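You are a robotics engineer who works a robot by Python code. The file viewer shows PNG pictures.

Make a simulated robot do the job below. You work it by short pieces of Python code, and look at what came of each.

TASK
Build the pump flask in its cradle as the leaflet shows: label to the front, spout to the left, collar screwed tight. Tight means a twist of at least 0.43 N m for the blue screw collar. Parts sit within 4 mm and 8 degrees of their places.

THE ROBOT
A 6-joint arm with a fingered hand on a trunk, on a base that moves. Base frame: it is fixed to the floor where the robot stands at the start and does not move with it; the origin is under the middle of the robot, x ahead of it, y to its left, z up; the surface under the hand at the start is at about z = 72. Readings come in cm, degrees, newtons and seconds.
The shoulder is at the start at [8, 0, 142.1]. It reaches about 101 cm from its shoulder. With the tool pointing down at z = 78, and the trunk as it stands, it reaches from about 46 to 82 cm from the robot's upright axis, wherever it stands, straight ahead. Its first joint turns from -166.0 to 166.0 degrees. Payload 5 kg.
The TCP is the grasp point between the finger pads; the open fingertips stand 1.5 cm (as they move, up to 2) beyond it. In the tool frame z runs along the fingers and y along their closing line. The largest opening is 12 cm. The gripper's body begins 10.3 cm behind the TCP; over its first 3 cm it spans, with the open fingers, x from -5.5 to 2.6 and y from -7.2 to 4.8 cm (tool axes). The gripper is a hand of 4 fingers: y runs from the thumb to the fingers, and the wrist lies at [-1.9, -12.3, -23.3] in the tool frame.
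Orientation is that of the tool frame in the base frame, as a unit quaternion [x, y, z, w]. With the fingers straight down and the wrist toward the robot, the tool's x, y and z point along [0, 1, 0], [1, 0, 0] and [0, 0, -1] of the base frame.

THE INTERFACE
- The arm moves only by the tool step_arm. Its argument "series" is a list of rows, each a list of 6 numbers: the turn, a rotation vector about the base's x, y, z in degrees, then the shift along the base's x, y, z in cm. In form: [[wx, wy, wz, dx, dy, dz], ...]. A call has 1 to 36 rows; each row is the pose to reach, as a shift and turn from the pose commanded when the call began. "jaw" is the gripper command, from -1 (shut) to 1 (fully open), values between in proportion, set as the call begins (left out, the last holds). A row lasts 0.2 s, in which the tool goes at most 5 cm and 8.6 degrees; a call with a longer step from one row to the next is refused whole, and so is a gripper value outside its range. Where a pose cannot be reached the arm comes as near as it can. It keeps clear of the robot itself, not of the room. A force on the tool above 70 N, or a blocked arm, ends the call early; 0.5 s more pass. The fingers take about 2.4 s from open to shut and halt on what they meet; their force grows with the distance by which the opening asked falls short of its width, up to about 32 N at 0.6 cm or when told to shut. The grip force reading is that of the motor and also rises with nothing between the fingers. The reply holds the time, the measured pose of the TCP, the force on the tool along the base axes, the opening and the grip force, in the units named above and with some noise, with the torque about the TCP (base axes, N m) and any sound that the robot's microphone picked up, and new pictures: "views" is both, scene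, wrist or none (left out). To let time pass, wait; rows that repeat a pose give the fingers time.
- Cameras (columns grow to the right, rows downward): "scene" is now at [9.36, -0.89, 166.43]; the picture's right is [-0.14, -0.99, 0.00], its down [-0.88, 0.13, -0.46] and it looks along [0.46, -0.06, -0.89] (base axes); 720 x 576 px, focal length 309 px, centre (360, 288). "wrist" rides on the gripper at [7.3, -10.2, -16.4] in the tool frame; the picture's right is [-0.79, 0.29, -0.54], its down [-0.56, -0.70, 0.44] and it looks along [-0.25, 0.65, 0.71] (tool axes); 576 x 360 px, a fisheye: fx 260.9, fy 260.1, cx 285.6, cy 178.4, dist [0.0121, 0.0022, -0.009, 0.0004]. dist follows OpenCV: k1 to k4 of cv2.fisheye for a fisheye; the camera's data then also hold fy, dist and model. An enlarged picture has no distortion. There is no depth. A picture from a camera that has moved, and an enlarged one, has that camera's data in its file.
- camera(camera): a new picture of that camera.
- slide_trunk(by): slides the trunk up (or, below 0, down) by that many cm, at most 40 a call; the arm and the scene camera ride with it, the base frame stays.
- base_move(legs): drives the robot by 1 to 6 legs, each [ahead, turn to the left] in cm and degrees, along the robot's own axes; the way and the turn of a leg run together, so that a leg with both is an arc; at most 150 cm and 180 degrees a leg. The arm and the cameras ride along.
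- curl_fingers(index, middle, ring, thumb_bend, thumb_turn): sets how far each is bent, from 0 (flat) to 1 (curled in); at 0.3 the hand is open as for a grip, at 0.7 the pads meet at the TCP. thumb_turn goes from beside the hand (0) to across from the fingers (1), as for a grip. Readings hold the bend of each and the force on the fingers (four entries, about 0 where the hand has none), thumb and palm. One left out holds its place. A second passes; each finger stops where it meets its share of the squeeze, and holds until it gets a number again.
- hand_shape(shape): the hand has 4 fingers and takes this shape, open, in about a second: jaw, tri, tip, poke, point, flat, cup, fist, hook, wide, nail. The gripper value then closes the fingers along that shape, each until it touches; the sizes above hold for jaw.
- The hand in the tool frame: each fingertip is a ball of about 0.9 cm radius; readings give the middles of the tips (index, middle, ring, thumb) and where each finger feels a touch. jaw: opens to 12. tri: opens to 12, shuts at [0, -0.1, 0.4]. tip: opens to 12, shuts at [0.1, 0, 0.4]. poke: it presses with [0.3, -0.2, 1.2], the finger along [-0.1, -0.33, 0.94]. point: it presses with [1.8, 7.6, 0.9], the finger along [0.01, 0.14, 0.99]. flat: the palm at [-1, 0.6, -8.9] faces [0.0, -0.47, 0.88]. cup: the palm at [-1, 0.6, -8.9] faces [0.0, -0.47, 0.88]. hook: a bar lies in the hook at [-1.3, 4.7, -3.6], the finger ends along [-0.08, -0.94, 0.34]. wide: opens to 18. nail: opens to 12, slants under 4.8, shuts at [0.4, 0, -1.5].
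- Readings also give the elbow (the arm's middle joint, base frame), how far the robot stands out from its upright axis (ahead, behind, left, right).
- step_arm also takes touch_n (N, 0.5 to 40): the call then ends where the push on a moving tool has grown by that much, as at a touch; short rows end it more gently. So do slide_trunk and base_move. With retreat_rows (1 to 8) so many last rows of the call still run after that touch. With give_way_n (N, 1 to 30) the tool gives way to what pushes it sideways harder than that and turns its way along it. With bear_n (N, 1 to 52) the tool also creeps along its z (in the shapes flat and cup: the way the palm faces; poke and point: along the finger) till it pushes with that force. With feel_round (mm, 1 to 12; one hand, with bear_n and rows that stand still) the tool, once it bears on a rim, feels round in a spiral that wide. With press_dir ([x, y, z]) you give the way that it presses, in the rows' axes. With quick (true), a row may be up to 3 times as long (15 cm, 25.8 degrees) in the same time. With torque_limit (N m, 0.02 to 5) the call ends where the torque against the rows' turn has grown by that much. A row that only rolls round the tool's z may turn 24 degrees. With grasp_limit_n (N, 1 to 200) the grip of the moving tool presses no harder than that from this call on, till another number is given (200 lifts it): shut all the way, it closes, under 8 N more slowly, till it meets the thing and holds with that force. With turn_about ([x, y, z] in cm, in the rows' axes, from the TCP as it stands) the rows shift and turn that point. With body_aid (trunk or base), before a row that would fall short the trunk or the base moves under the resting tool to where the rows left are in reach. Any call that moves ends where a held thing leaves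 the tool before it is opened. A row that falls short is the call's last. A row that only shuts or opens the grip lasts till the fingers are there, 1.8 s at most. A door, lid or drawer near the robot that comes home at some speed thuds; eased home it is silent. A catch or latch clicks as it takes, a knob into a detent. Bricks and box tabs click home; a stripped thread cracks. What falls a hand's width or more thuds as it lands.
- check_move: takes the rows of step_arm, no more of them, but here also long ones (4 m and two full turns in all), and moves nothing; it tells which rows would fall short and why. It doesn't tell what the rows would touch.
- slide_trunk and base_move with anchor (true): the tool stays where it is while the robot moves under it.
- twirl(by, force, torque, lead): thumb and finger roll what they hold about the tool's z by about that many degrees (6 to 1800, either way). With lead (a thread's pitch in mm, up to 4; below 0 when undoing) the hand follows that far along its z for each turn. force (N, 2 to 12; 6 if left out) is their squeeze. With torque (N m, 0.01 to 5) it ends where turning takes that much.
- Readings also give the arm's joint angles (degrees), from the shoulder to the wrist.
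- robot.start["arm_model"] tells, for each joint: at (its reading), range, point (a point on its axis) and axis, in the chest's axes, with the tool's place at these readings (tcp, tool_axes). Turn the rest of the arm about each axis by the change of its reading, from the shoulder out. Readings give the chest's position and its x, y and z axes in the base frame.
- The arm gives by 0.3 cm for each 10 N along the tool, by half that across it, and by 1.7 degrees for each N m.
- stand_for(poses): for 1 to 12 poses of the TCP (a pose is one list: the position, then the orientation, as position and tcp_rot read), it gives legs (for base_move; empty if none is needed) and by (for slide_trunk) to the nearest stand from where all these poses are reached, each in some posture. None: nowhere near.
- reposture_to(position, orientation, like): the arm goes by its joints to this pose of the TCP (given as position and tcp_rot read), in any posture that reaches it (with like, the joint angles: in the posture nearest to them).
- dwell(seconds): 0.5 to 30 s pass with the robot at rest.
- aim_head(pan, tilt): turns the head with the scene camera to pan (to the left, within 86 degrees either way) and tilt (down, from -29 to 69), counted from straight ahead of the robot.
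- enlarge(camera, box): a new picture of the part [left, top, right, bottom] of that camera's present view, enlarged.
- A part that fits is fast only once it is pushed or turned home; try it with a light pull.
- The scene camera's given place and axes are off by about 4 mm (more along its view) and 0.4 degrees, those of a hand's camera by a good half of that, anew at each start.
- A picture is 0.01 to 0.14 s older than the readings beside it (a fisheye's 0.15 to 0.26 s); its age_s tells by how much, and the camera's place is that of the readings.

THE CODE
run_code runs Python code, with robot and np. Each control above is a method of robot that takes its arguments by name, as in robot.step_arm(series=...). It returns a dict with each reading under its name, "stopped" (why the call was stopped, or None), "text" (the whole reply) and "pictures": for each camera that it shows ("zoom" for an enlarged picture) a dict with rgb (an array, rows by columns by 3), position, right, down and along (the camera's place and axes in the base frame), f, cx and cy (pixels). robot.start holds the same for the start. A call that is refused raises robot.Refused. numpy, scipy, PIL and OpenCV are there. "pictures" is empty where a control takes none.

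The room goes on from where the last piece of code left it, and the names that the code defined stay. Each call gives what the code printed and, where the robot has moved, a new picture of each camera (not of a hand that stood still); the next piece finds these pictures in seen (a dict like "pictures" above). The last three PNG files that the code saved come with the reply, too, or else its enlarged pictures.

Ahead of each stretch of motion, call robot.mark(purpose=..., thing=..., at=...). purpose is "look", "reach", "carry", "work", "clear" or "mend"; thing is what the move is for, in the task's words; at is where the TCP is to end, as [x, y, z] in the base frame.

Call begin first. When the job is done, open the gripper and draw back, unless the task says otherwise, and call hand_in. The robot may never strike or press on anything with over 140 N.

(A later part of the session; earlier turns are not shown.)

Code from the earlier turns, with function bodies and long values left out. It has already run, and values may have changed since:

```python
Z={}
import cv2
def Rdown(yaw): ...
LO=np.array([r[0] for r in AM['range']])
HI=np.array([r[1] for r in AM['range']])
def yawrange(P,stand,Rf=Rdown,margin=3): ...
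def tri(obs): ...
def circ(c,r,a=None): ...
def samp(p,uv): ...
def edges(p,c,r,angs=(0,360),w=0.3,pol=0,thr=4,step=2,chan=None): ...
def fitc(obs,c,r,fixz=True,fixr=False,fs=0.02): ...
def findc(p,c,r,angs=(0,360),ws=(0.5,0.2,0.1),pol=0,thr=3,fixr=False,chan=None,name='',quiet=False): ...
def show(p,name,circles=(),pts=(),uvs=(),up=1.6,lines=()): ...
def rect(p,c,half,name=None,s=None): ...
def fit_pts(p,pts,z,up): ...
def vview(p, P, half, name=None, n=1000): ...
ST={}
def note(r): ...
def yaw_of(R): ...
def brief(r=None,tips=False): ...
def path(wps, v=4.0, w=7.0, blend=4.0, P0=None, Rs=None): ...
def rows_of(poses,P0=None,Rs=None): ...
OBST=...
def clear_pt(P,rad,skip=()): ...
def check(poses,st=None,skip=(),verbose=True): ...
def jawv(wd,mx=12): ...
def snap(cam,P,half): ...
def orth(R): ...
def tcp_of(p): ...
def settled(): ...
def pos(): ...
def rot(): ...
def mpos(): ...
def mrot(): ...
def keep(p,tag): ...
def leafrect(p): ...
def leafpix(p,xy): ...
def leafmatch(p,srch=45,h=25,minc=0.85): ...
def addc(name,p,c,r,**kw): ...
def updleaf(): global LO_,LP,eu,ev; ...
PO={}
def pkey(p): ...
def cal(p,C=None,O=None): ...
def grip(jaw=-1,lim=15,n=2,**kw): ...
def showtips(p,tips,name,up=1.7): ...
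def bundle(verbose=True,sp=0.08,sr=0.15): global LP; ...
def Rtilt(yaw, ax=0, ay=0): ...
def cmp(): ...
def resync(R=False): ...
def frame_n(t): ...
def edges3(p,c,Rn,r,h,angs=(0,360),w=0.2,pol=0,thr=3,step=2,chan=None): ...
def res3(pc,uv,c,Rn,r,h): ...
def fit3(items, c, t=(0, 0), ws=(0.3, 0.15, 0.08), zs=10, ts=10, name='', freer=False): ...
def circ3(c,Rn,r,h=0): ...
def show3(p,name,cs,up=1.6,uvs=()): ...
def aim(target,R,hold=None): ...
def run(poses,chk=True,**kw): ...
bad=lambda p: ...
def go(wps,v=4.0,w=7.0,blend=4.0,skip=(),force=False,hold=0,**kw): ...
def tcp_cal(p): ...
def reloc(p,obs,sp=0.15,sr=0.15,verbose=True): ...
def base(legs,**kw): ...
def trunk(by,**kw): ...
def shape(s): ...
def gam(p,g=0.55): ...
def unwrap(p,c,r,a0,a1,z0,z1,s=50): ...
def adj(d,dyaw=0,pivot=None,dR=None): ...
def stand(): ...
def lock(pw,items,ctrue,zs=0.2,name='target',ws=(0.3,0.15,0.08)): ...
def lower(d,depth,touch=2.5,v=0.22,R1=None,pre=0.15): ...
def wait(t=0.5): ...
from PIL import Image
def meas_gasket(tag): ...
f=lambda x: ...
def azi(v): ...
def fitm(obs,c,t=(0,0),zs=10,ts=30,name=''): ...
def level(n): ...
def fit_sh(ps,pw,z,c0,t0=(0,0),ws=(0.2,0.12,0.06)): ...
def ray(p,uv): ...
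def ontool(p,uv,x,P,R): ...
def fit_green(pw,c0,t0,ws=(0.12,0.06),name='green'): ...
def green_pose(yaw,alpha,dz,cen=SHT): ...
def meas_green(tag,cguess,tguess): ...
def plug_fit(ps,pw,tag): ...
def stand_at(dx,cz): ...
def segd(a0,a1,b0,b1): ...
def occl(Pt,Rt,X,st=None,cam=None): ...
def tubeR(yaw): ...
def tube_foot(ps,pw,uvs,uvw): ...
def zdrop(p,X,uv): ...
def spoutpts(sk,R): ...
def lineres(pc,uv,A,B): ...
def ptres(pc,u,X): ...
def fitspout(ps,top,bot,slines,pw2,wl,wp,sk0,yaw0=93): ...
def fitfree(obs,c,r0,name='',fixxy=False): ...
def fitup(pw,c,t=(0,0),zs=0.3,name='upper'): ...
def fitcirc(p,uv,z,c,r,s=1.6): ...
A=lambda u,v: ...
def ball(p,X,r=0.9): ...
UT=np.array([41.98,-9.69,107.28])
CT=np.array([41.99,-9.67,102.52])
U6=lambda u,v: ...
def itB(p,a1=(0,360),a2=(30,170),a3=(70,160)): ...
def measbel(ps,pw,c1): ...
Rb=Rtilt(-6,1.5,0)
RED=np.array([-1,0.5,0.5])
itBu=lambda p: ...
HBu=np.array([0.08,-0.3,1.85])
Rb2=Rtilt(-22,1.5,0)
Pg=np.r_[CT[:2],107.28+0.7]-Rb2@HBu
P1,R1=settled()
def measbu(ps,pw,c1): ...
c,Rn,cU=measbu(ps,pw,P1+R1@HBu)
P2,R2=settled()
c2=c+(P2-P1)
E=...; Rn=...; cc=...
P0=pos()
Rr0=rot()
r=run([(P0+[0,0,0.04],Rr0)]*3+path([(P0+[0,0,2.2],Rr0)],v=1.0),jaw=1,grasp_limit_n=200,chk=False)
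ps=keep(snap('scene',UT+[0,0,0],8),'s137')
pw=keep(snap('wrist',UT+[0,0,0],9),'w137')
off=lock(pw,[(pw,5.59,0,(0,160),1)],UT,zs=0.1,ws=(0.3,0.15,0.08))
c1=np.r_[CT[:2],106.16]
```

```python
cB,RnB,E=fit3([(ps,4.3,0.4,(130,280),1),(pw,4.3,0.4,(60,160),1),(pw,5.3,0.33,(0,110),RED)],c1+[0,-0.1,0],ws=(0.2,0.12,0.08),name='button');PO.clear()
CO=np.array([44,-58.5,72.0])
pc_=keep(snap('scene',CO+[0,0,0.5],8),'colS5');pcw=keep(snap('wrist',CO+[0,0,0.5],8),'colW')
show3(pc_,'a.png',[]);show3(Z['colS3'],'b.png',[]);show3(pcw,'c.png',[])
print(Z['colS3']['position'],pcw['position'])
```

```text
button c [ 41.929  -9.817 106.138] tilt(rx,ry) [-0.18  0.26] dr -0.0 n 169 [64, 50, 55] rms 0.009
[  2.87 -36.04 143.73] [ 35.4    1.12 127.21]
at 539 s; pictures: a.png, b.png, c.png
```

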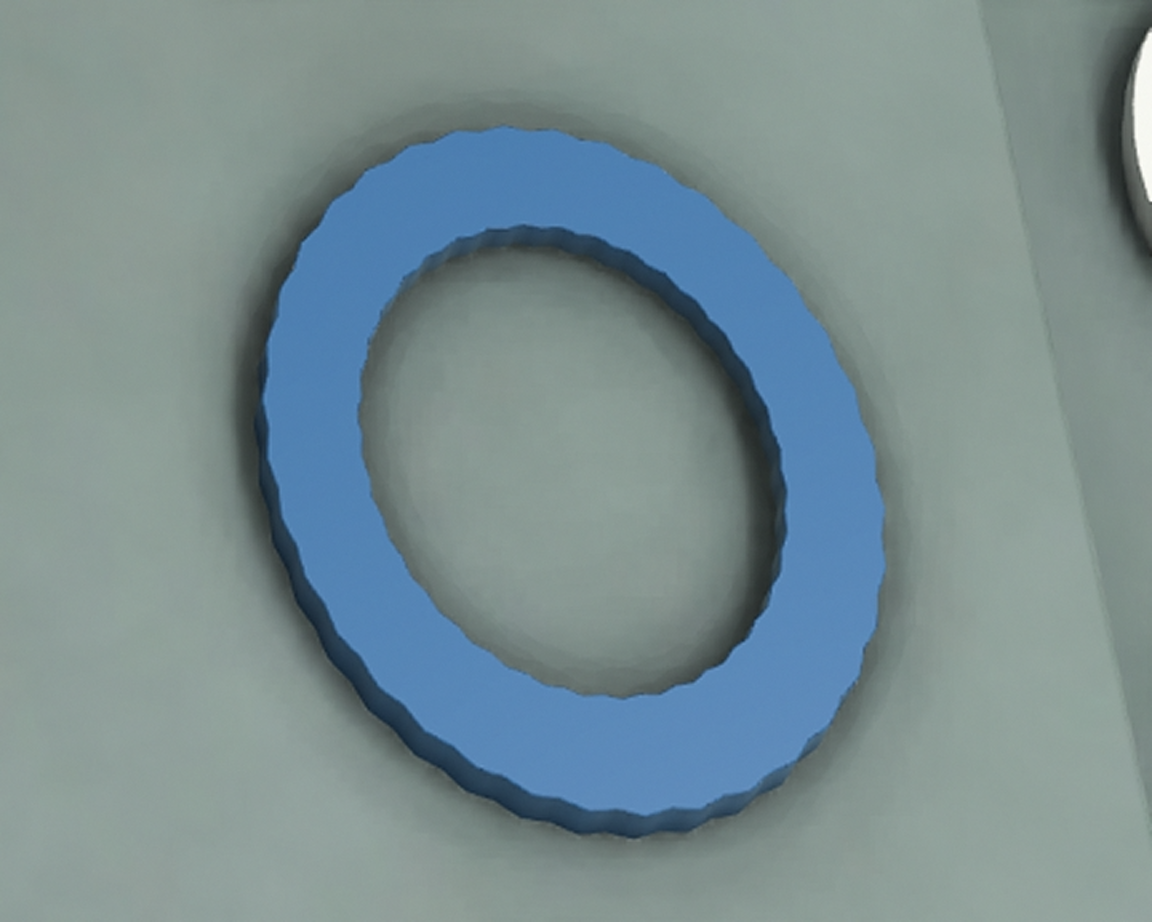

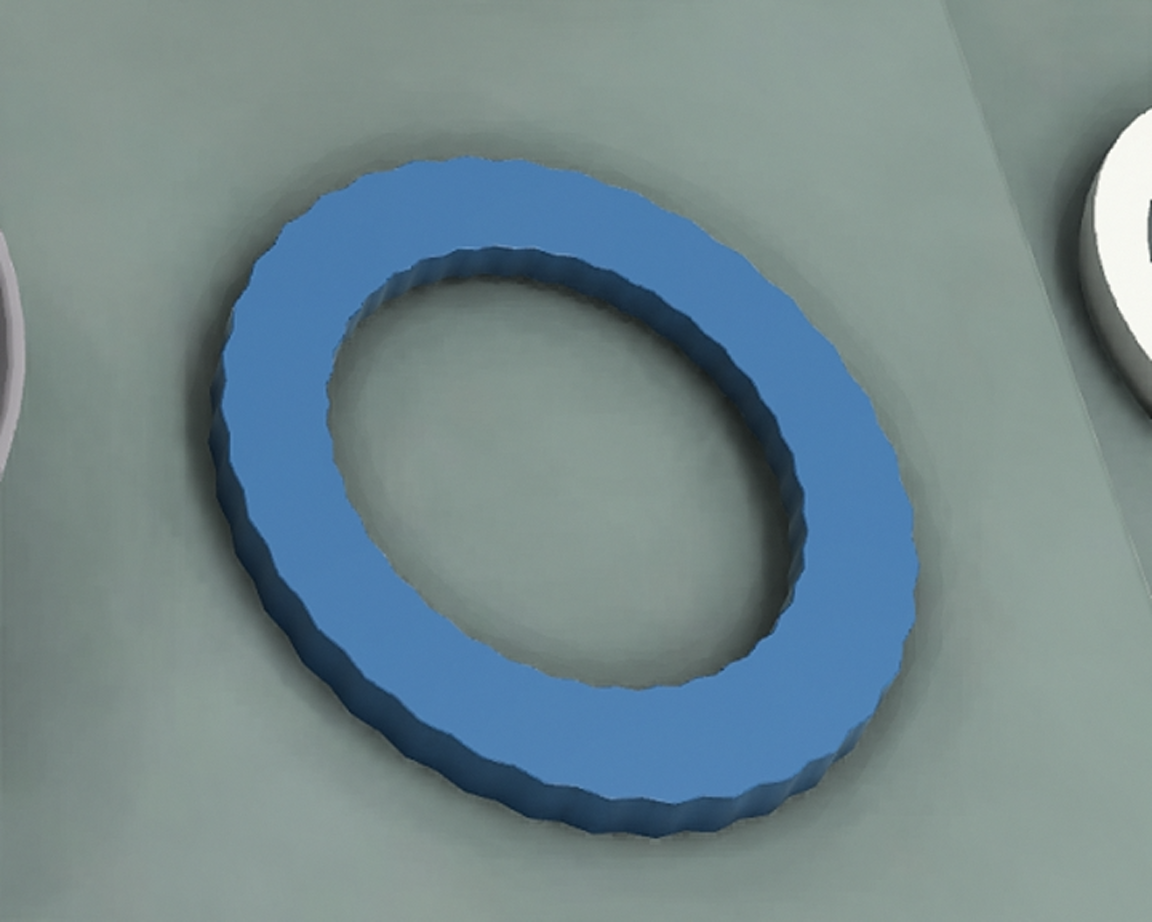

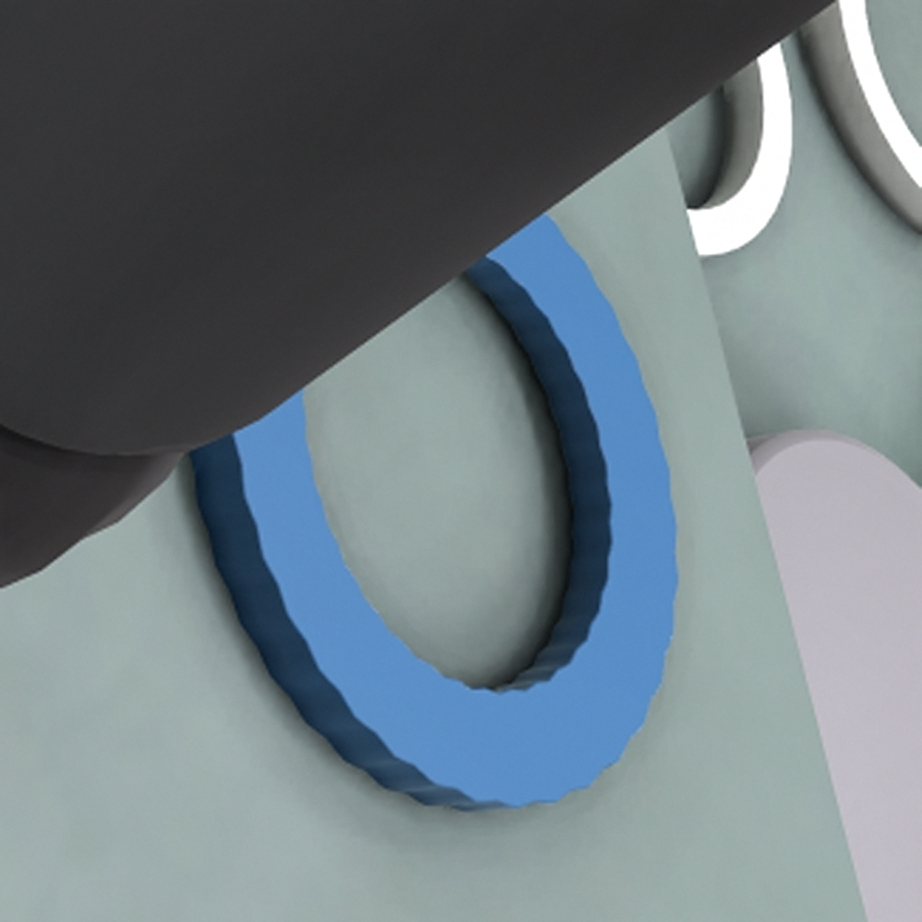

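```python
BLUE=np.array([1,0,-1.0]);p3=Z['colS3']
cT,_,E=fit3([(pc_,6.4,0,(-80,80),BLUE),(p3,6.4,0,(-80,80),BLUE),(pc_,6.4,0,(110,230),np.array([0,-0.5,-1])),(p3,6.4,0,(110,230),np.array([0,-0.5,-1]))],[44,-58.5,73.2],ws=(0.6,0.3,0.15),ts=0.05,freer=True,name='top outer')
show3(pc_,'a.png',[circ(cT,6.4)],uvs=[E[0],E[2]])
x=fitfree([(pc_,1.6,[(525,225),(630,253),(720,330),(780,450),(785,520),(750,632),(665,692),(590,695),(470,640),(385,525),(358,405),(380,320),(450,242)]),(p3,1.6,[(500,247),(620,277),(735,360),(800,480),(800,580),(740,662),(640,688),(520,662),(400,575),(335,450),(333,360),(400,273)])],cT,4.4,'top inner')
fitfree([(pc_,1.6,[(525,245),(630,273),(715,348),(772,460),(450,262)]),(p3,1.6,[(490,276),(620,309),(720,383),(785,490),(400,300)])],x[:3]-[0,0,1],4.4,'inner low',True)
fitfree([(pc_,1.6,[(262,475),(300,610),(370,715),(460,785),(560,828),(640,838),(730,818)]),(p3,1.6,[(210,440),(235,555),(305,670),(410,757),(530,818),(655,840),(760,815)])],x[:3]-[0,0,1.1],6.4,'outer low',True)
fitfree([(pc_,1.6,[(268,470),(305,590),(375,690),(470,767),(565,805),(645,815),(735,793),(520,127),(700,190),(850,385),(885,540),(300,245)]),(p3,1.6,[(222,380),(245,505),(315,630),(420,720),(540,778),(672,804),(780,783),(470,157),(680,215),(860,385),(918,560),(260,260)])],x[:3],6.4,'outer top',True)
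print(ST['joint angles'],LO,HI)
for ch in (148,152,156):
    s2=list(stand());s2[3]=ch;print(ch,'pick',yawrange(np.r_[x[:2],73.2],s2,margin=6),'stack',yawrange(np.r_[CT[:2],107.6],s2,margin=4))
```

```text
top outer c [ 43.383 -58.407  73.589] tilt(rx,ry) [0. 0.] dr -0.087 n 221 [80, 80, 60, 60] rms 0.022
top inner c [ 43.36 -58.41  73.64] r 4.35 rms 0.02
inner low c [ 43.36 -58.41  72.59] r 4.4 rms 0.058
outer low c [ 43.36 -58.41  72.25] r 6.34 rms 0.04
outer top c [ 43.36 -58.41  73.6 ] r 6.35 rms 0.044
[-28.0, 12.7, 0.0, 113.8, -36.1, -105.0, 49.3] [-164.   -15.5    0.     2.  -164.  -115.  -172. ] [164. 124.   0. 147. 164. 115. 172.]
148 pick [(-140, 60)] stack [(-10, 80)]
152 pick [(-120, 40)] stack [(-30, 90)]
156 pick [(-90, 20)] stack [(-40, 100)]
at 539 s; pictures: a.png
```

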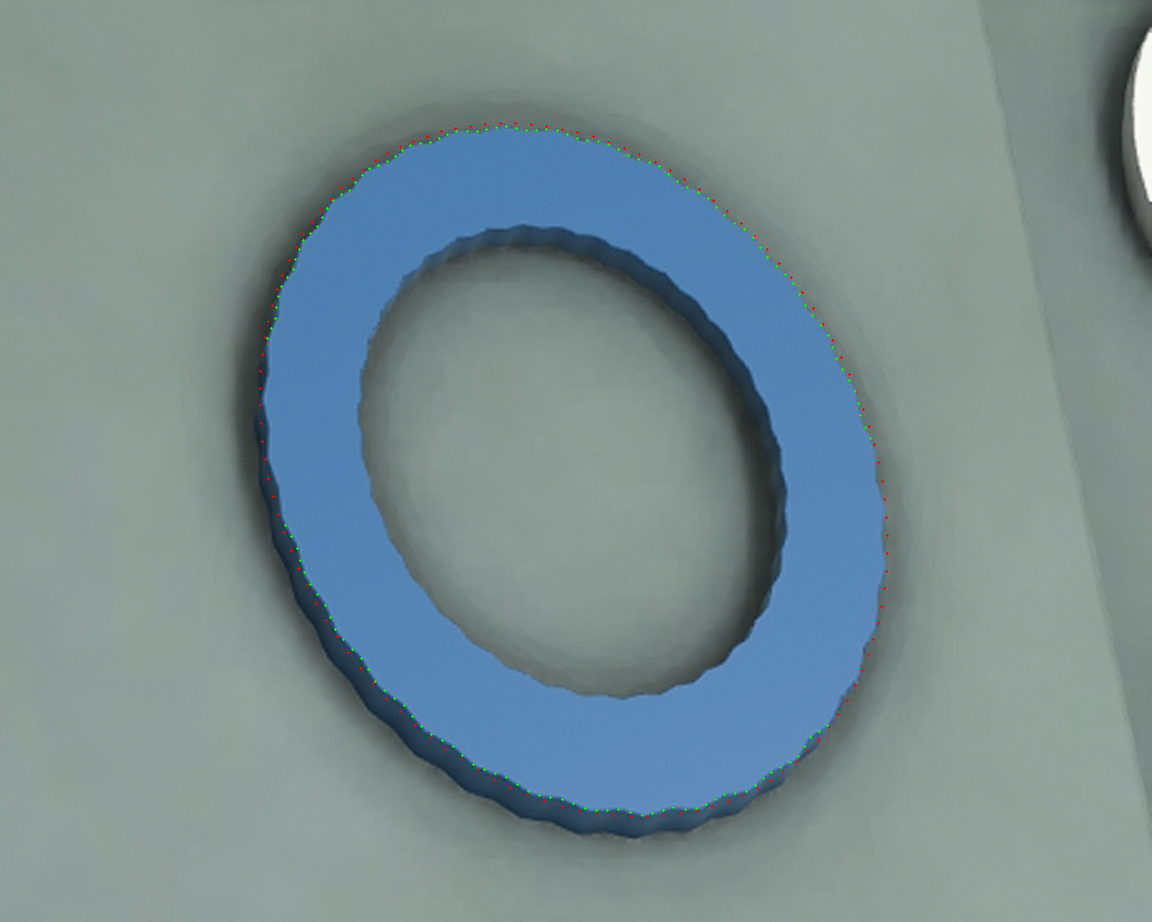

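```python
ks=['wbase','w2base','w3','w4','w5','w6','w7','w8','w9','w10','w11','w13']
ims=[]
for k in ks:
    im=Image.fromarray(Z[k]['rgb']).convert('RGB');im.thumbnail((400,400));c=Image.new('RGB',(400,400));c.paste(im,(0,0));a=np.array(c);cv2.putText(a,k,(5,20),0,0.7,(255,255,0),2);ims.append(a)
    if Z[k].get('cam')=='wrist':
        try: print(k,tcp_of(Z[k])[0].round(2))
        except Exception as e: pass
Image.fromarray(np.vstack([np.hstack(ims[i:i+4]) for i in (0,4,8)])).save('a.png')
```

```text
wbase [55.02 22.23 96.58]
w2base [41.82 39.59 79.85]
w3 [41.98 39.39 73.92]
w4 [41.95 39.47 76.8 ]
w5 [41.95 39.47 76.79]
w6 [41.04 39.41 76.07]
w7 [41.03 39.41 76.06]
w8 [40.46 39.3  73.11]
w9 [40.35 39.06 74.16]
w10 [42.51  6.01 77.74]
w11 [42.77 -8.83 74.5 ]
w13 [42.92 -9.25 74.28]
at 539 s; pictures: a.png
```

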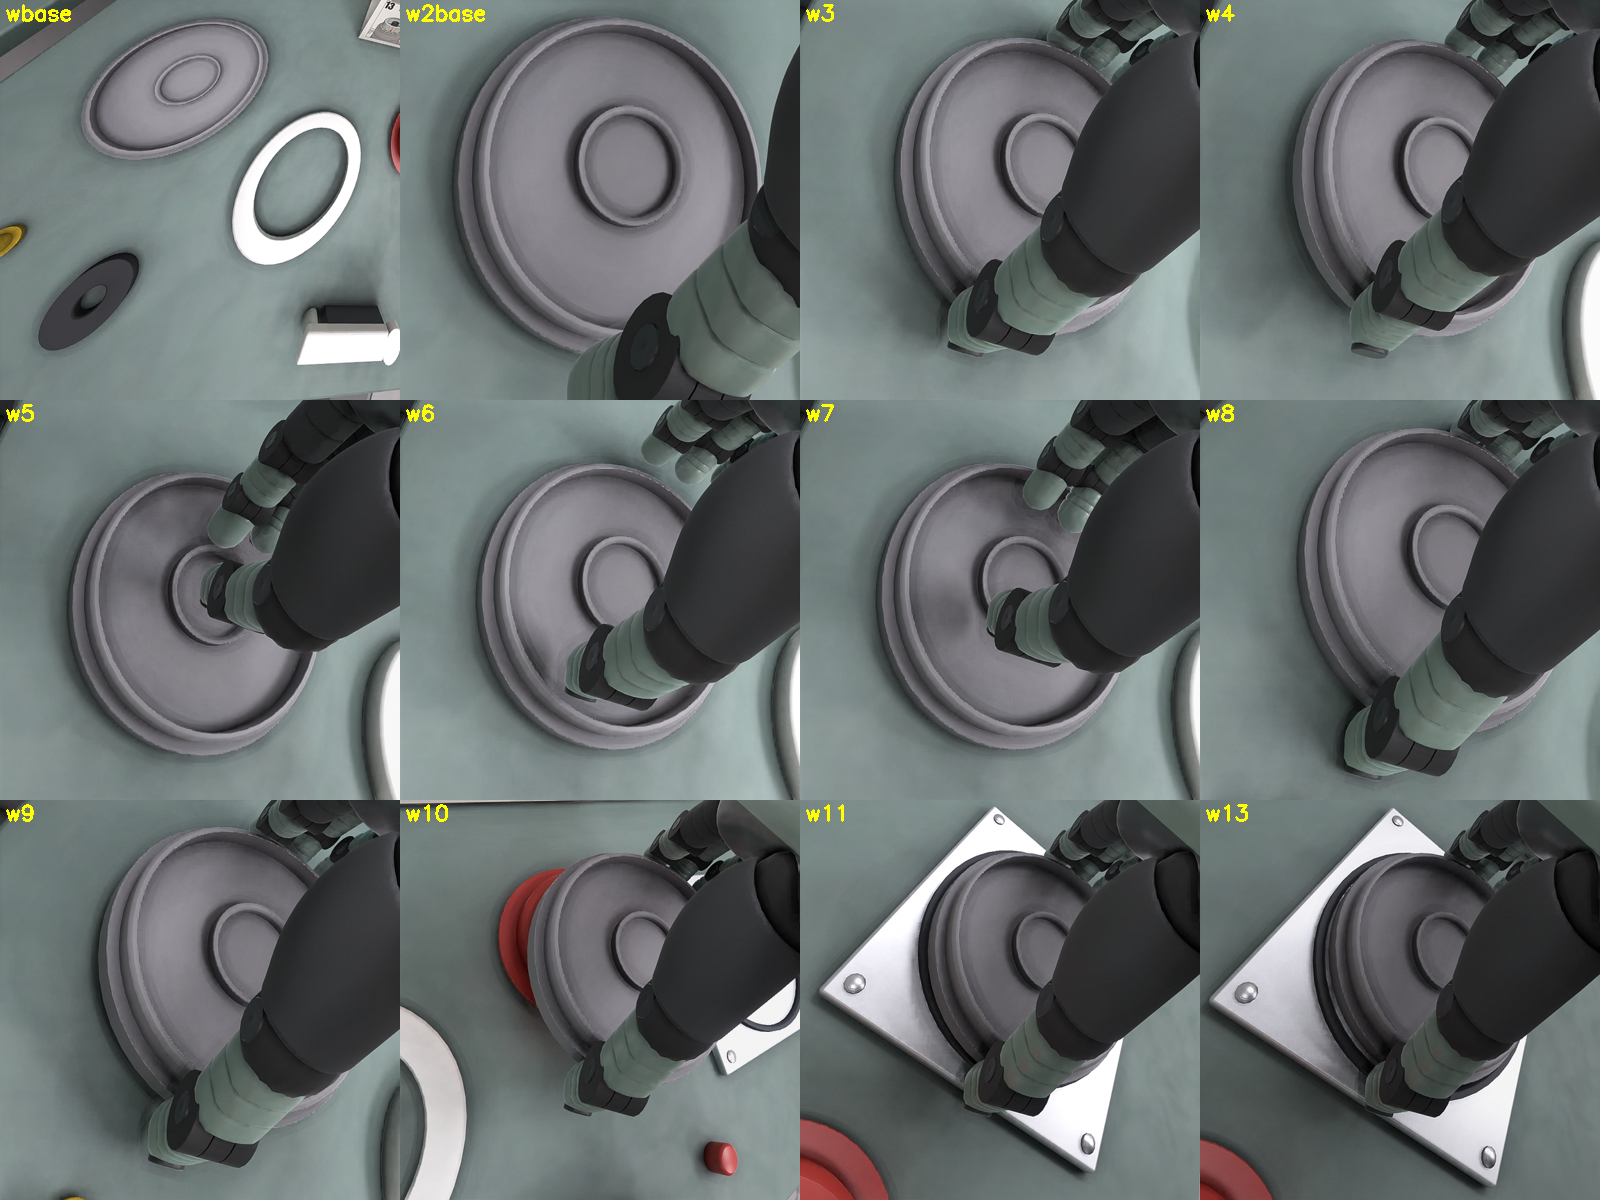

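```python
CO=np.array([43.45,-58.46,72.0])
for y in (-35,-22,0,30,50,70,90,100):
    P=np.r_[CT[:2],109.0];print(y,[occl(P,Rdown(y),UT+6*np.array([np.cos(np.radians(a)),np.sin(np.radians(a)),0])) for a in (150,210,270)])
```

```text
-35 [([np.float64(16.7), np.float64(5.2), np.float64(7.6)], np.float64(5.4)), ([np.float64(16.1), np.float64(8.4), np.float64(9.3)], np.float64(5.4)), ([np.float64(16.9), np.float64(12.5), np.float64(8.7)], np.float64(5.4))]
-22 [([np.float64(16.7), np.float64(4.2), np.float64(7.1)], np.float64(11.6)), ([np.float64(16.1), np.float64(7.4), np.float64(9.3)], np.float64(11.6)), ([np.float64(16.9), np.float64(11.4), np.float64(8.5)], np.float64(11.6))]
0 [([np.float64(16.7), np.float64(1.4), np.float64(5.4)], np.float64(20.9)), ([np.float64(16.1), np.float64(4.5), np.float64(8.5)], np.float64(20.9)), ([np.float64(16.9), np.float64(8.4), np.float64(8.3)], np.float64(20.9))]
30 [([np.float64(16.7), np.float64(4.5), np.float64(6.4)], np.float64(21.6)), ([np.float64(16.1), np.float64(1.0), np.float64(6.4)], np.float64(21.6)), ([np.float64(16.9), np.float64(2.8), np.float64(5.3)], np.float64(21.6))]
50 [([np.float64(16.7), np.float64(8.0), np.float64(10.1)], np.float64(23.8)), ([np.float64(16.1), np.float64(4.3), np.float64(9.1)], np.float64(23.8)), ([np.float64(16.9), np.float64(0.8), np.float64(5.9)], np.float64(23.8))]
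70 [([np.float64(16.7), np.float64(10.6), np.float64(10.6)], np.float64(17.9)), ([np.float64(16.1), np.float64(6.7), np.float64(11.1)], np.float64(17.9)), ([np.float64(16.9), np.float64(3.4), np.float64(8.4)], np.float64(17.9))]
90 [([np.float64(16.7), np.float64(11.9), np.float64(11.0)], np.float64(10.0)), ([np.float64(16.1), np.float64(7.8), np.float64(11.6)], np.float64(10.0)), ([np.float64(16.9), np.float64(4.5), np.float64(9.7)], np.float64(10.0))]
100 [([np.float64(16.7), np.float64(12.1), np.float64(11.1)], np.float64(5.7)), ([np.float64(16.1), np.float64(8.0), np.float64(11.9)], np.float64(5.7)), ([np.float64(16.9), np.float64(4.6), np.float64(10.1)], np.float64(5.7))]
at 539 s; pictures: none, as the robot has not moved
```

```python
OBST['stack']=('cyl',42.0,-9.68,6.6,108.3)
resync();P0=pos();Rr0=rot()
Rc=Rtilt(-22,1.3,0);HC=np.array([-0.25,0,0]);Pc=np.r_[CO[:2],73.2]-Rc@HC;print(Pc)
robot.mark(purpose='reach',thing='collar',at=Pc.round(2).tolist())
r=go([(np.array([42.5,-14,112.5]),Rc),(np.array([43.3,-38,108]),Rc),(Pc+[0,0,17],Rc),(Pc+[0,0,5],Rc)],v=4,blend=4)
ps=keep(snap('scene',UT+[0,0,0],8),'s138')
shape('wide')
pw=keep(snap('wrist',CO+[0,0,0.7],9),'w138')
itC=lambda p,a1=(-20,165),a2=(0,60),a3=(80,160):[(p,4.37,0,a1,np.array([-0.3,0,1.0])),(p,6.33,0,a2,BLUE),(p,6.33,-1.37,a3,1)]
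cc,Rnc,E=fit3(itC(pw),CO+[0,0,1.37],ws=(0.5,0.25,0.12),zs=10,ts=0.05);P1,R1=settled();print(P1)
show3(pw,'b.png',[circ(cc,4.37),circ(cc,6.33),circ(cc-[0,0,1.37],6.33)],uvs=E);show3(ps,'a.png',[circ(UT,5.59)])
```

```text
[ 43.54365165 -58.22820404  73.2       ]
n 19 joint margin (np.float64(9.4), 0, [-26.0, 12.0, 0.0, 116.0, -35.0, -106.0, 47.0]) arm clear (np.float64(9.9), 0, 'palm', 'stack') open-finger clear (np.float64(1.9), 0, 'stack')
t543.5 p[43.9, -58.42, 78.11] yaw-21.9 zax[ 1.3 -0.7] F[0.1, 0.5, 0.3] T[0.0, 0.01, 0.0] w11.46 gf0.1 ff[0.0, 0.1, 0.1, 0.0, 0.0, 0.0] stop=None
   > joints allow a turn about the tool's z of: [100.0, -80.0]
t544.4 p[43.91, -58.41, 78.1] yaw-21.9 zax[ 1.1 -0.6] F[-0.4, 0.1, -0.7] T[-0.01, -0.02, -0.01] w17.91 gf0.0 ff[0.1, 0.1, 0.0, 0.0, 0.1, 0.0] stop=None
   tips [[0.68, 9.71, -1.9], [-1.36, 9.72, -1.71], [-3.54, 9.28, -1.9], [-0.01, -9.96, -1.85]] bend [0.15, 0.17, 0.16, 0.0, 1.0]
 c [ 43.5   -58.55   73.366] tilt(rx,ry) [0. 0.] dr -0.0 n 143 [93, 30, 40] rms 0.021
[ 43.60482178 -58.40848854  78.31236736]
at 544 s; pictures: scene, wrist, b.png, a.png
```

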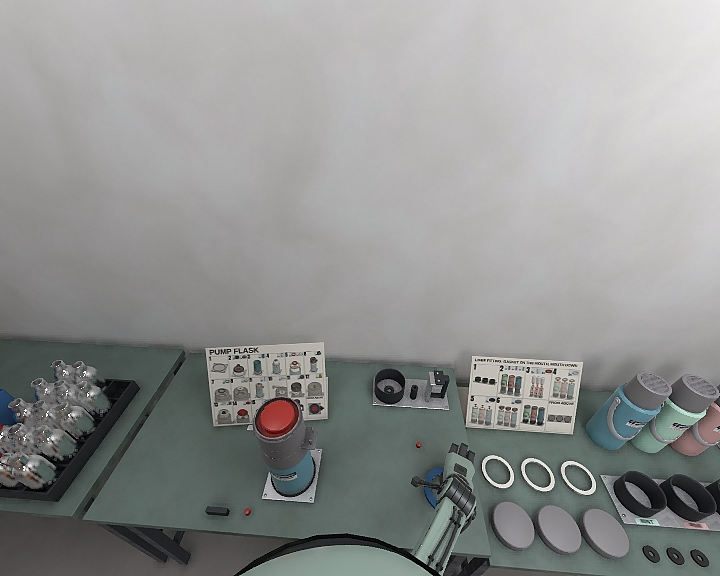

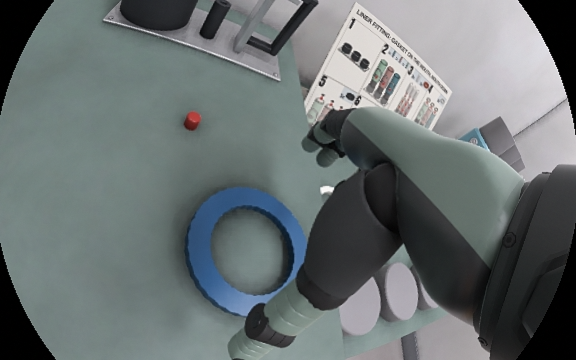

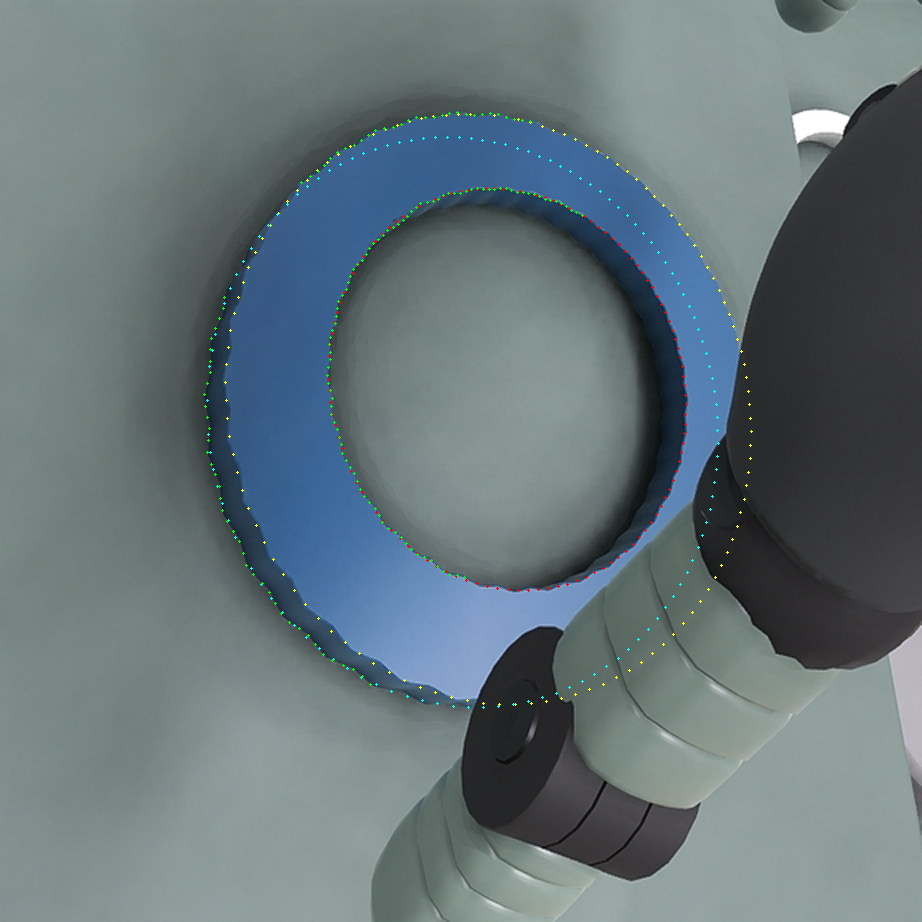

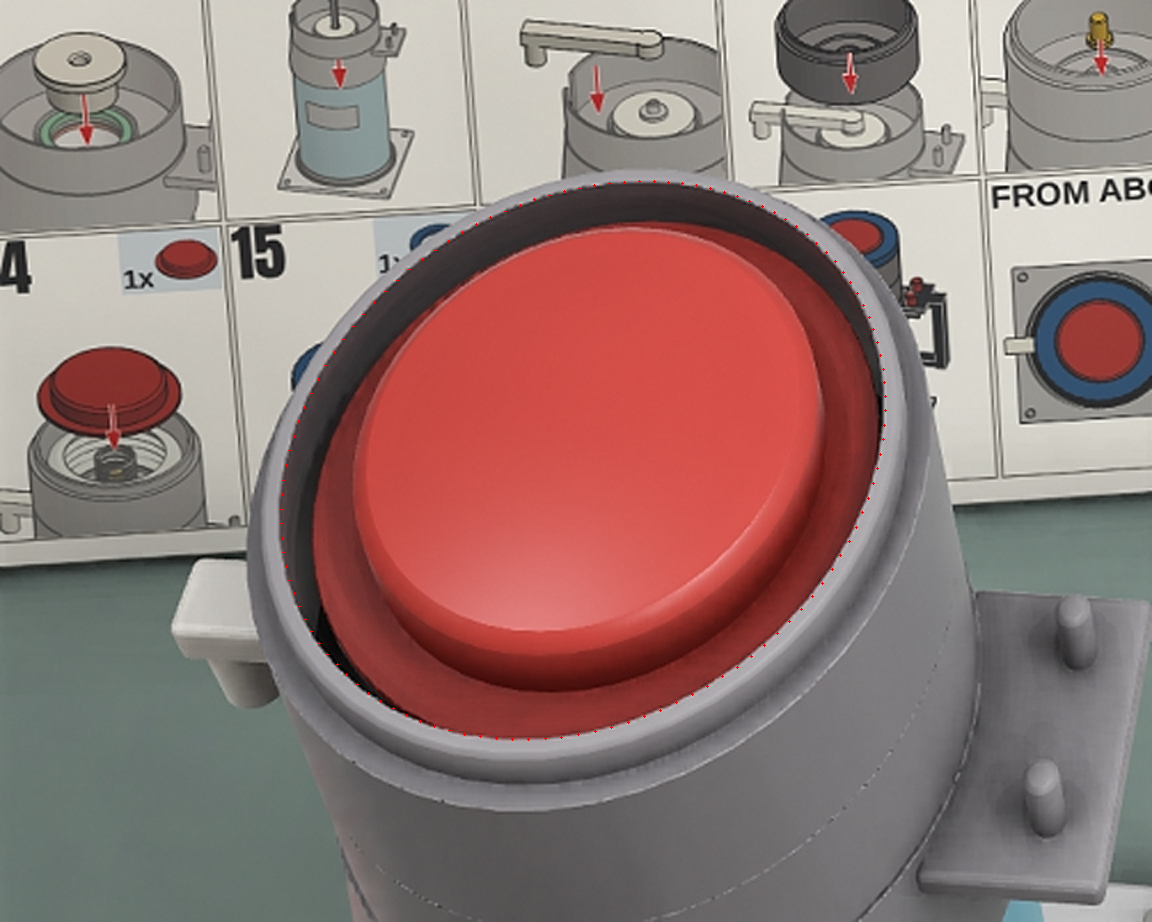

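```python
Pc=np.r_[cc[:2],73.2]-Rc@HC
resync()
r=go([(Pc+[0,0,2.1],Rc)],v=0.6,jaw=jawv(13.9,18),hold=3);brief(r,True)
P1,R1=settled();pw=keep(snap('wrist',CO+[0,0,0.7],9),'w139')
cc1,Rnc,E=fit3(itC(pw,(0,165),(10,60),(80,150)),cc,ws=(0.4,0.2,0.12),zs=10,ts=0.05);print('in tool',(R1.T@(cc1-P1)).round(2))
d=(cc1-P1)-Rc@HC;d[2]=0;print(d)
resync()
r=lower(d if np.linalg.norm(d)<0.6 else [0,0,0],2.6,touch=2.0,v=0.3,pre=0.2)
P1,R1=settled();print(P1);pw=keep(snap('wrist',CO+[0,0,0.7],9),'w140')
cc1,Rnc,E=fit3(itC(pw,(0,165),(10,60),(80,150)),cc,ws=(0.4,0.2,0.12),zs=10,ts=0.05);print('in tool',(R1.T@(cc1-P1)).round(2))
show3(pw,'b.png',[circ(cc1,4.37),circ(cc1,6.33),circ(cc1-[0,0,1.37],6.33)]+[ball(pw,P1+R1@np.array(t)) for t in np.array(r['fingertips'])[[0,1,3]]],uvs=E)
```

```text
n 8 joint margin (np.float64(19.1), 0, [47.0, 4.0, 0.0, 68.0, 11.0, -34.0, -16.0]) arm clear (np.float64(9.8), 7, 'palm', 'table') open-finger clear (999,)
t546.7 p[43.83, -58.29, 75.22] yaw-22.0 zax[ 1.3 -0.7] F[-0.5, 0.9, 0.8] T[-0.01, -0.04, 0.03] w13.94 gf0.0 ff[0.0, 0.0, 0.1, 0.1, 0.1, 0.0] stop=None
   > mean force: [-0.29, 0.18, 0.24]
   > joints allow a turn about the tool's z of: [0.0, -60.0]
t546.7 p[43.83, -58.29, 75.22] yaw-22.0 zax[ 1.3 -0.7] F[-0.5, 0.9, 0.8] T[-0.01, -0.04, 0.03] w13.94 gf0.0 ff[0.0, 0.0, 0.1, 0.1, 0.1, 0.0] stop=None
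   tips [[0.8, 7.75, -0.2], [-1.32, 7.83, -0.12], [-3.43, 7.98, -0.49], [0.01, -7.92, -0.33]] bend [0.27, 0.26, 0.25, 0.05, 0.98]
   > mean force: [-0.29, 0.18, 0.24]
   > joints allow a turn about the tool's z of: [0.0, -60.0]
 c [ 43.564 -58.505  73.353] tilt(rx,ry) [0. 0.] dr -0.0 n 124 [83, 25, 35] rms 0.022
in tool [-0.21 -0.07  1.9 ]
[-0.00793513  0.04760482  0.        ]
t549.7 p[43.9, -58.09, 72.75] yaw-21.9 zax[ 1.1 -0.5] F[-0.3, -0.7, 0.4] T[0.04, 0.09, 0.01] w13.95 gf0.0 ff[0.0, 0.1, 0.0, 0.0, 0.9, 0.0] stop=stopped in row 12: the force on the tool changed by as much as was asked; the commanded pose now lies on the row's line, as far along as the tool got
   tips [[0.8, 7.75, -0.2], [-1.32, 7.83, -0.12], [-3.43, 7.98, -0.49], [0.01, -7.92, -0.33]] bend [0.27, 0.26, 0.25, 0.05, 0.98]
   > touch: [-, -, -, [-0.03, -8.02, 0.59]]
   > joints allow a turn about the tool's z of: [0.0, 0.0]
   > stopped in row 12: the force on the tool changed by as much as was asked; the commanded pose now lies on the row's line, as far along as the tool got
   went [-0.07  0.14 -2.54]
[ 43.59474225 -58.17565215  72.71701015]
 c [ 43.439 -58.446  73.173] tilt(rx,ry) [0.   0.01] dr -0.0 n 122 [82, 25, 35] rms 0.022
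in tool [-0.31 -0.03 -0.46]
at 550 s; pictures: scene, wrist, b.png
```

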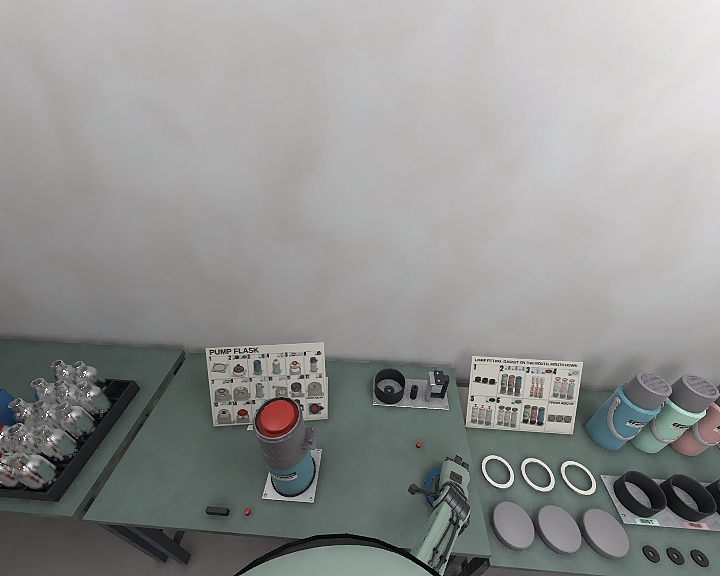

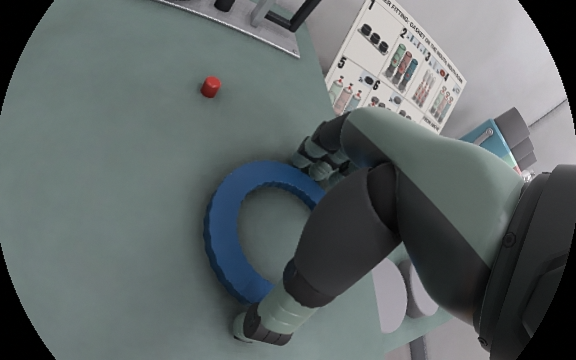

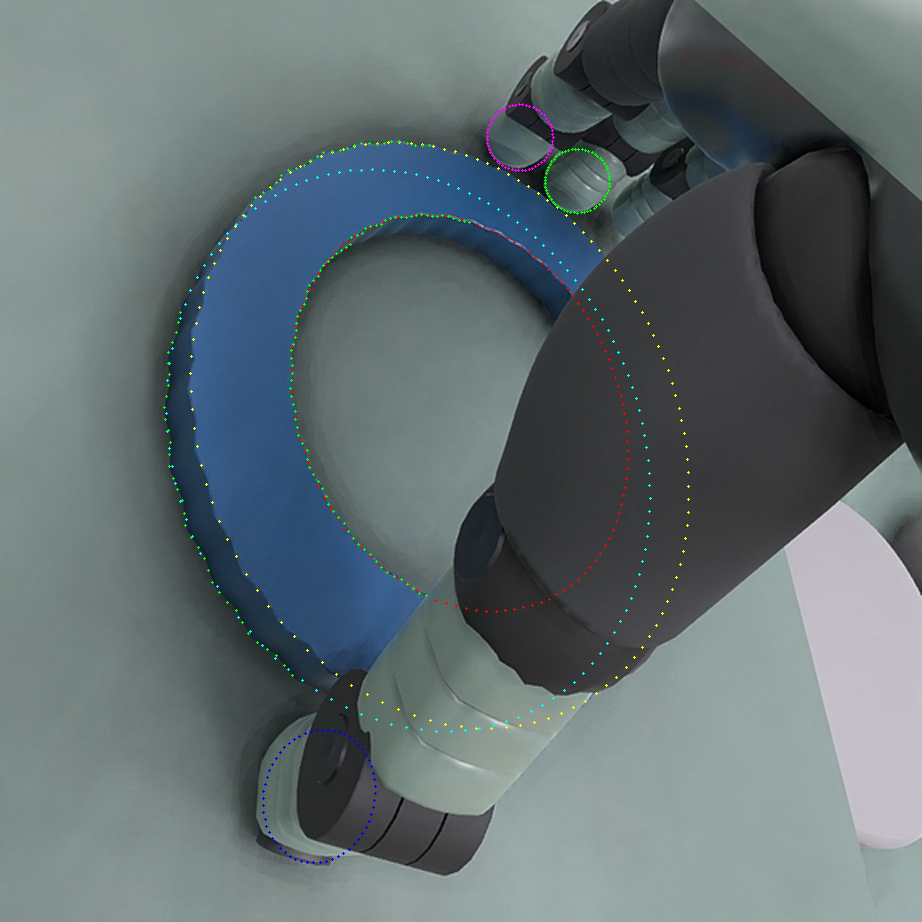

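```python
resync();P0=pos();Rr0=rot()
r=run([(P0+[0,0,0.2],Rr0),(P0+[0,0,0.3],Rr0)]+[(P0+[0,0,0.3],Rr0)]*4,jaw=-1,grasp_limit_n=14,chk=False);brief(r,True)
r=wait(0.5);brief(r,True)
P1,R1=settled();pw=keep(snap('wrist',CO+[0,0,0.7],9),'w141')
c0,Rn0,E=fit3(itC(pw,(0,165),(10,60),(80,150)),cc1,ws=(0.4,0.2,0.12),zs=10,ts=10);print('in tool',(R1.T@(c0-P1)).round(2))
show3(pw,'b.png',[circ3(c0,Rn0,4.37,0),circ3(c0,Rn0,6.33,0),circ3(c0,Rn0,6.33,-1.37)],uvs=E)
```

```text
t551.4 p[43.91, -58.21, 73.2] yaw-22.0 zax[ 1.8 -1. ] F[-0.4, 0.4, 4.9] T[-0.1, -0.18, -0.01] w12.28 gf13.9 ff[7.8, 7.1, 0.2, 0.0, 13.6, 0.0] stop=None
   tips [[0.79, 6.75, 0.39], [-1.45, 6.71, 0.49], [-3.59, 6.19, -0.08], [-0.02, -7.34, 0.08]] bend [0.3, 0.31, 0.35, 0.37, 0.97]
   > mean force: [0.53, 0.11, 3.62]
   > touch: [[0.69, 6.1, -0.02], [-1.14, 6.42, 0.82], -, [-0.18, -6.55, -0.18]]
   > joints allow a turn about the tool's z of: [0.0, 0.0]
t551.9 p[43.92, -58.22, 73.2] yaw-22.0 zax[ 1.6 -1. ] F[-0.7, 0.0, 4.8] T[-0.12, -0.22, -0.02] w12.27 gf13.9 ff[8.8, 8.2, 0.2, 0.1, 14.8, 0.0] stop=None
   > mean force: [-1.42, 0.97, 4.78]
   > touch: [[0.79, 6.08, 0.01], [-1.22, 6.33, 0.77], -, [-0.1, -6.58, -0.19]]
t551.9 p[43.92, -58.22, 73.2] yaw-22.0 zax[ 1.6 -1. ] F[-0.7, 0.0, 4.8] T[-0.12, -0.22, -0.02] w12.27 gf13.9 ff[8.8, 8.2, 0.2, 0.1, 14.8, 0.0] stop=None
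   tips [[0.79, 6.75, 0.39], [-1.45, 6.71, 0.49], [-3.59, 6.19, -0.08], [-0.02, -7.34, 0.08]] bend [0.31, 0.31, 0.35, 0.37, 0.97]
   > mean force: [-1.42, 0.97, 4.78]
   > touch: [[0.79, 6.08, 0.01], [-1.22, 6.33, 0.77], -, [-0.1, -6.58, -0.19]]
 c [ 43.41  -58.485  73.295] tilt(rx,ry) [0.5  0.38] dr -0.0 n 118 [80, 25, 34] rms 0.022
in tool [-0.29 -0.02 -0.03]
at 552 s; pictures: scene, wrist, b.png
```

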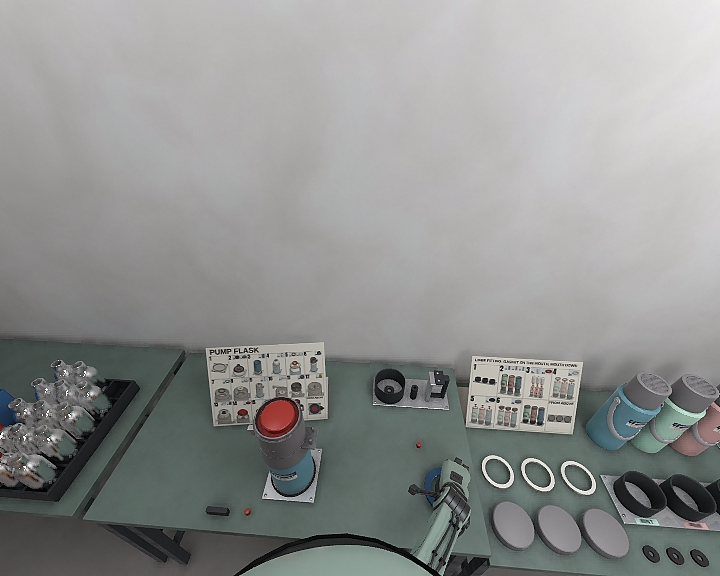

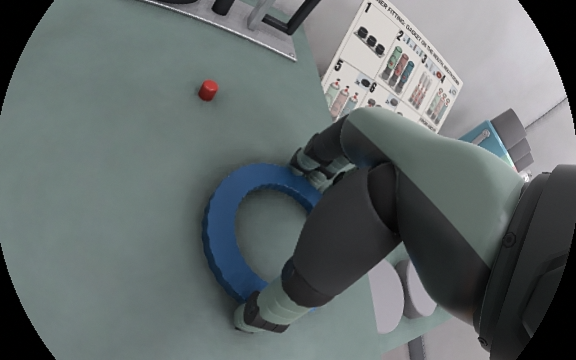

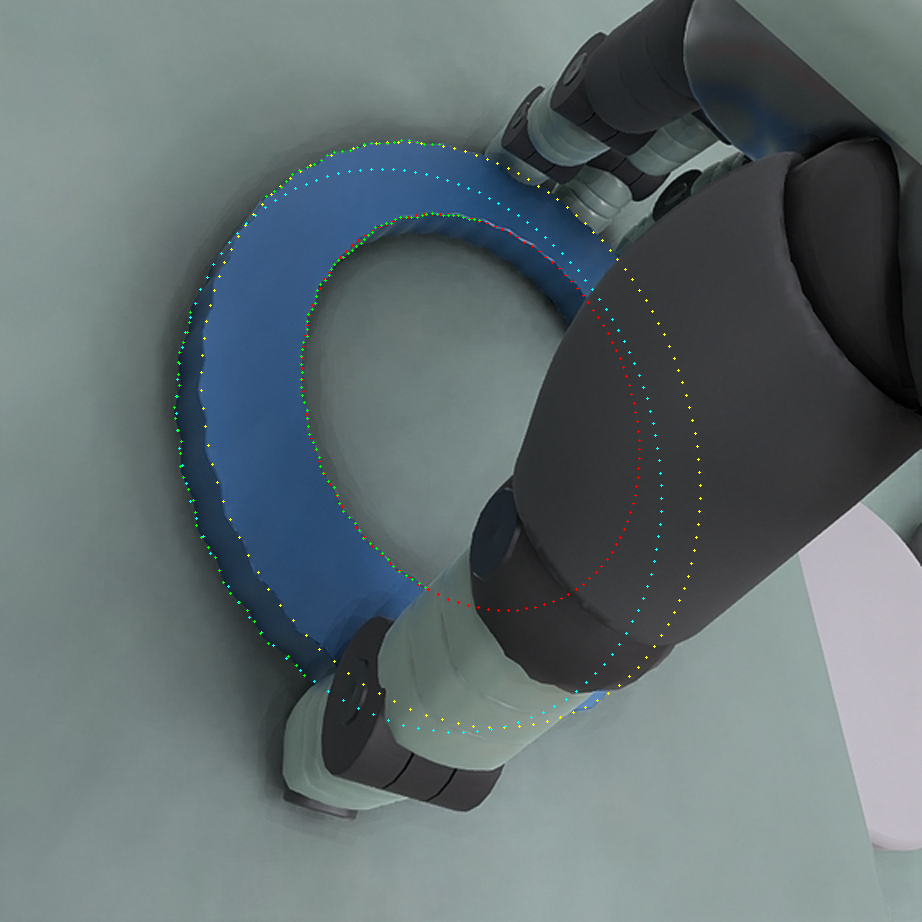

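```python
robot.mark(purpose='carry',thing='collar',at=[42.1,-9.4,108.5])
resync()
r=go([(pos()+[0,0,0.9],rot())],v=0.25,hold=3);brief(r,True)
P1,R1=settled();pw=keep(snap('wrist',CO+[0,0,1.5],9),'w142')
c1,Rn1,E=fit3(itC(pw,(0,165),(10,60),(80,150)),c0+[0,0,0.8],ws=(0.4,0.2,0.12),zs=10,ts=10);print('in tool',(R1.T@(c1-P1)).round(2))
r=wait(1.0);brief(r,True)
P1,R1=settled();pw=keep(snap('wrist',CO+[0,0,1.5],9),'w143')
c1,Rn1,E=fit3(itC(pw,(0,165),(10,60),(80,150)),c1,ws=(0.4,0.2,0.12),zs=10,ts=10);print('in tool',(R1.T@(c1-P1)).round(2))
show3(pw,'b.png',[circ3(c1,Rn1,4.37,0),circ3(c1,Rn1,6.33,0),circ3(c1,Rn1,6.33,-1.37)],uvs=E)
```

```text
n 6 joint margin (np.float64(21.9), 5, [47.0, 6.0, 0.0, 57.0, 13.0, -26.0, -19.0]) arm clear (np.float64(7.8), 0, 'palm', 'table') open-finger clear (999,)
t553.8 p[43.8, -58.14, 74.01] yaw-22.0 zax[ 1.2 -0.7] F[-0.2, 0.2, 0.0] T[-0.01, -0.01, 0.01] w12.28 gf13.8 ff[9.4, 5.3, 0.4, 0.1, 15.2, 0.0] stop=None
   > mean force: [-0.51, -0.01, -0.35]
   > touch: [[0.74, 6.06, 0.05], [-1.36, 6.13, 0.37], [-3.2, 5.5, -0.02], [-0.16, -6.55, -0.2]]
   > joints allow a turn about the tool's z of: [0.0, 0.0]
t553.8 p[43.8, -58.14, 74.01] yaw-22.0 zax[ 1.2 -0.7] F[-0.2, 0.2, 0.0] T[-0.01, -0.01, 0.01] w12.28 gf13.8 ff[9.4, 5.3, 0.4, 0.1, 15.2, 0.0] stop=None
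   tips [[0.72, 6.83, 0.36], [-1.43, 6.78, 0.38], [-3.59, 6.19, -0.08], [0.08, -7.18, 0.11]] bend [0.31, 0.31, 0.35, 0.37, 0.97]
   > mean force: [-0.51, -0.01, -0.35]
   > touch: [[0.74, 6.06, 0.05], [-1.36, 6.13, 0.37], [-3.2, 5.5, -0.02], [-0.16, -6.55, -0.2]]
   > joints allow a turn about the tool's z of: [0.0, 0.0]
 c [ 42.435 -57.723  76.094] tilt(rx,ry) [-2.76  8.63] dr -0.0 n 79 [76, 25, 22] rms 0.02
in tool [ 0.06 -1.13 -2.18]
t554.8 p[43.8, -58.14, 74.01] yaw-22.0 zax[ 1.2 -0.7] F[0.2, -0.7, -0.7] T[0.0, -0.02, 0.02] w12.15 gf14.1 ff[8.9, 4.3, 0.7, 0.0, 14.0, 0.0] stop=None
   > mean force: [-0.1, -0.1, -0.41]
   > touch: [[0.78, 5.86, 0.27], [-1.3, 5.91, 0.52], [-3.23, 5.27, 0.08], [-0.16, -6.7, -0.26]]
t554.8 p[43.8, -58.14, 74.01] yaw-22.0 zax[ 1.2 -0.7] F[0.2, -0.7, -0.7] T[0.0, -0.02, 0.02] w12.15 gf14.1 ff[8.9, 4.3, 0.7, 0.0, 14.0, 0.0] stop=None
   tips [[0.78, 6.53, 0.52], [-1.45, 6.67, 0.51], [-3.58, 5.99, 0.15], [-0.06, -7.34, -0.05]] bend [0.31, 0.32, 0.36, 0.37, 0.97]
   > mean force: [-0.1, -0.1, -0.41]
   > touch: [[0.78, 5.86, 0.27], [-1.3, 5.91, 0.52], [-3.23, 5.27, 0.08], [-0.16, -6.7, -0.26]]
 c [ 42.229 -57.56   76.504] tilt(rx,ry) [-5.84 11.26] dr -0.0 n 77 [71, 25, 22] rms 0.019
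in tool [ 0.13 -1.37 -2.6 ]
at 555 s; pictures: scene, wrist, b.png
```

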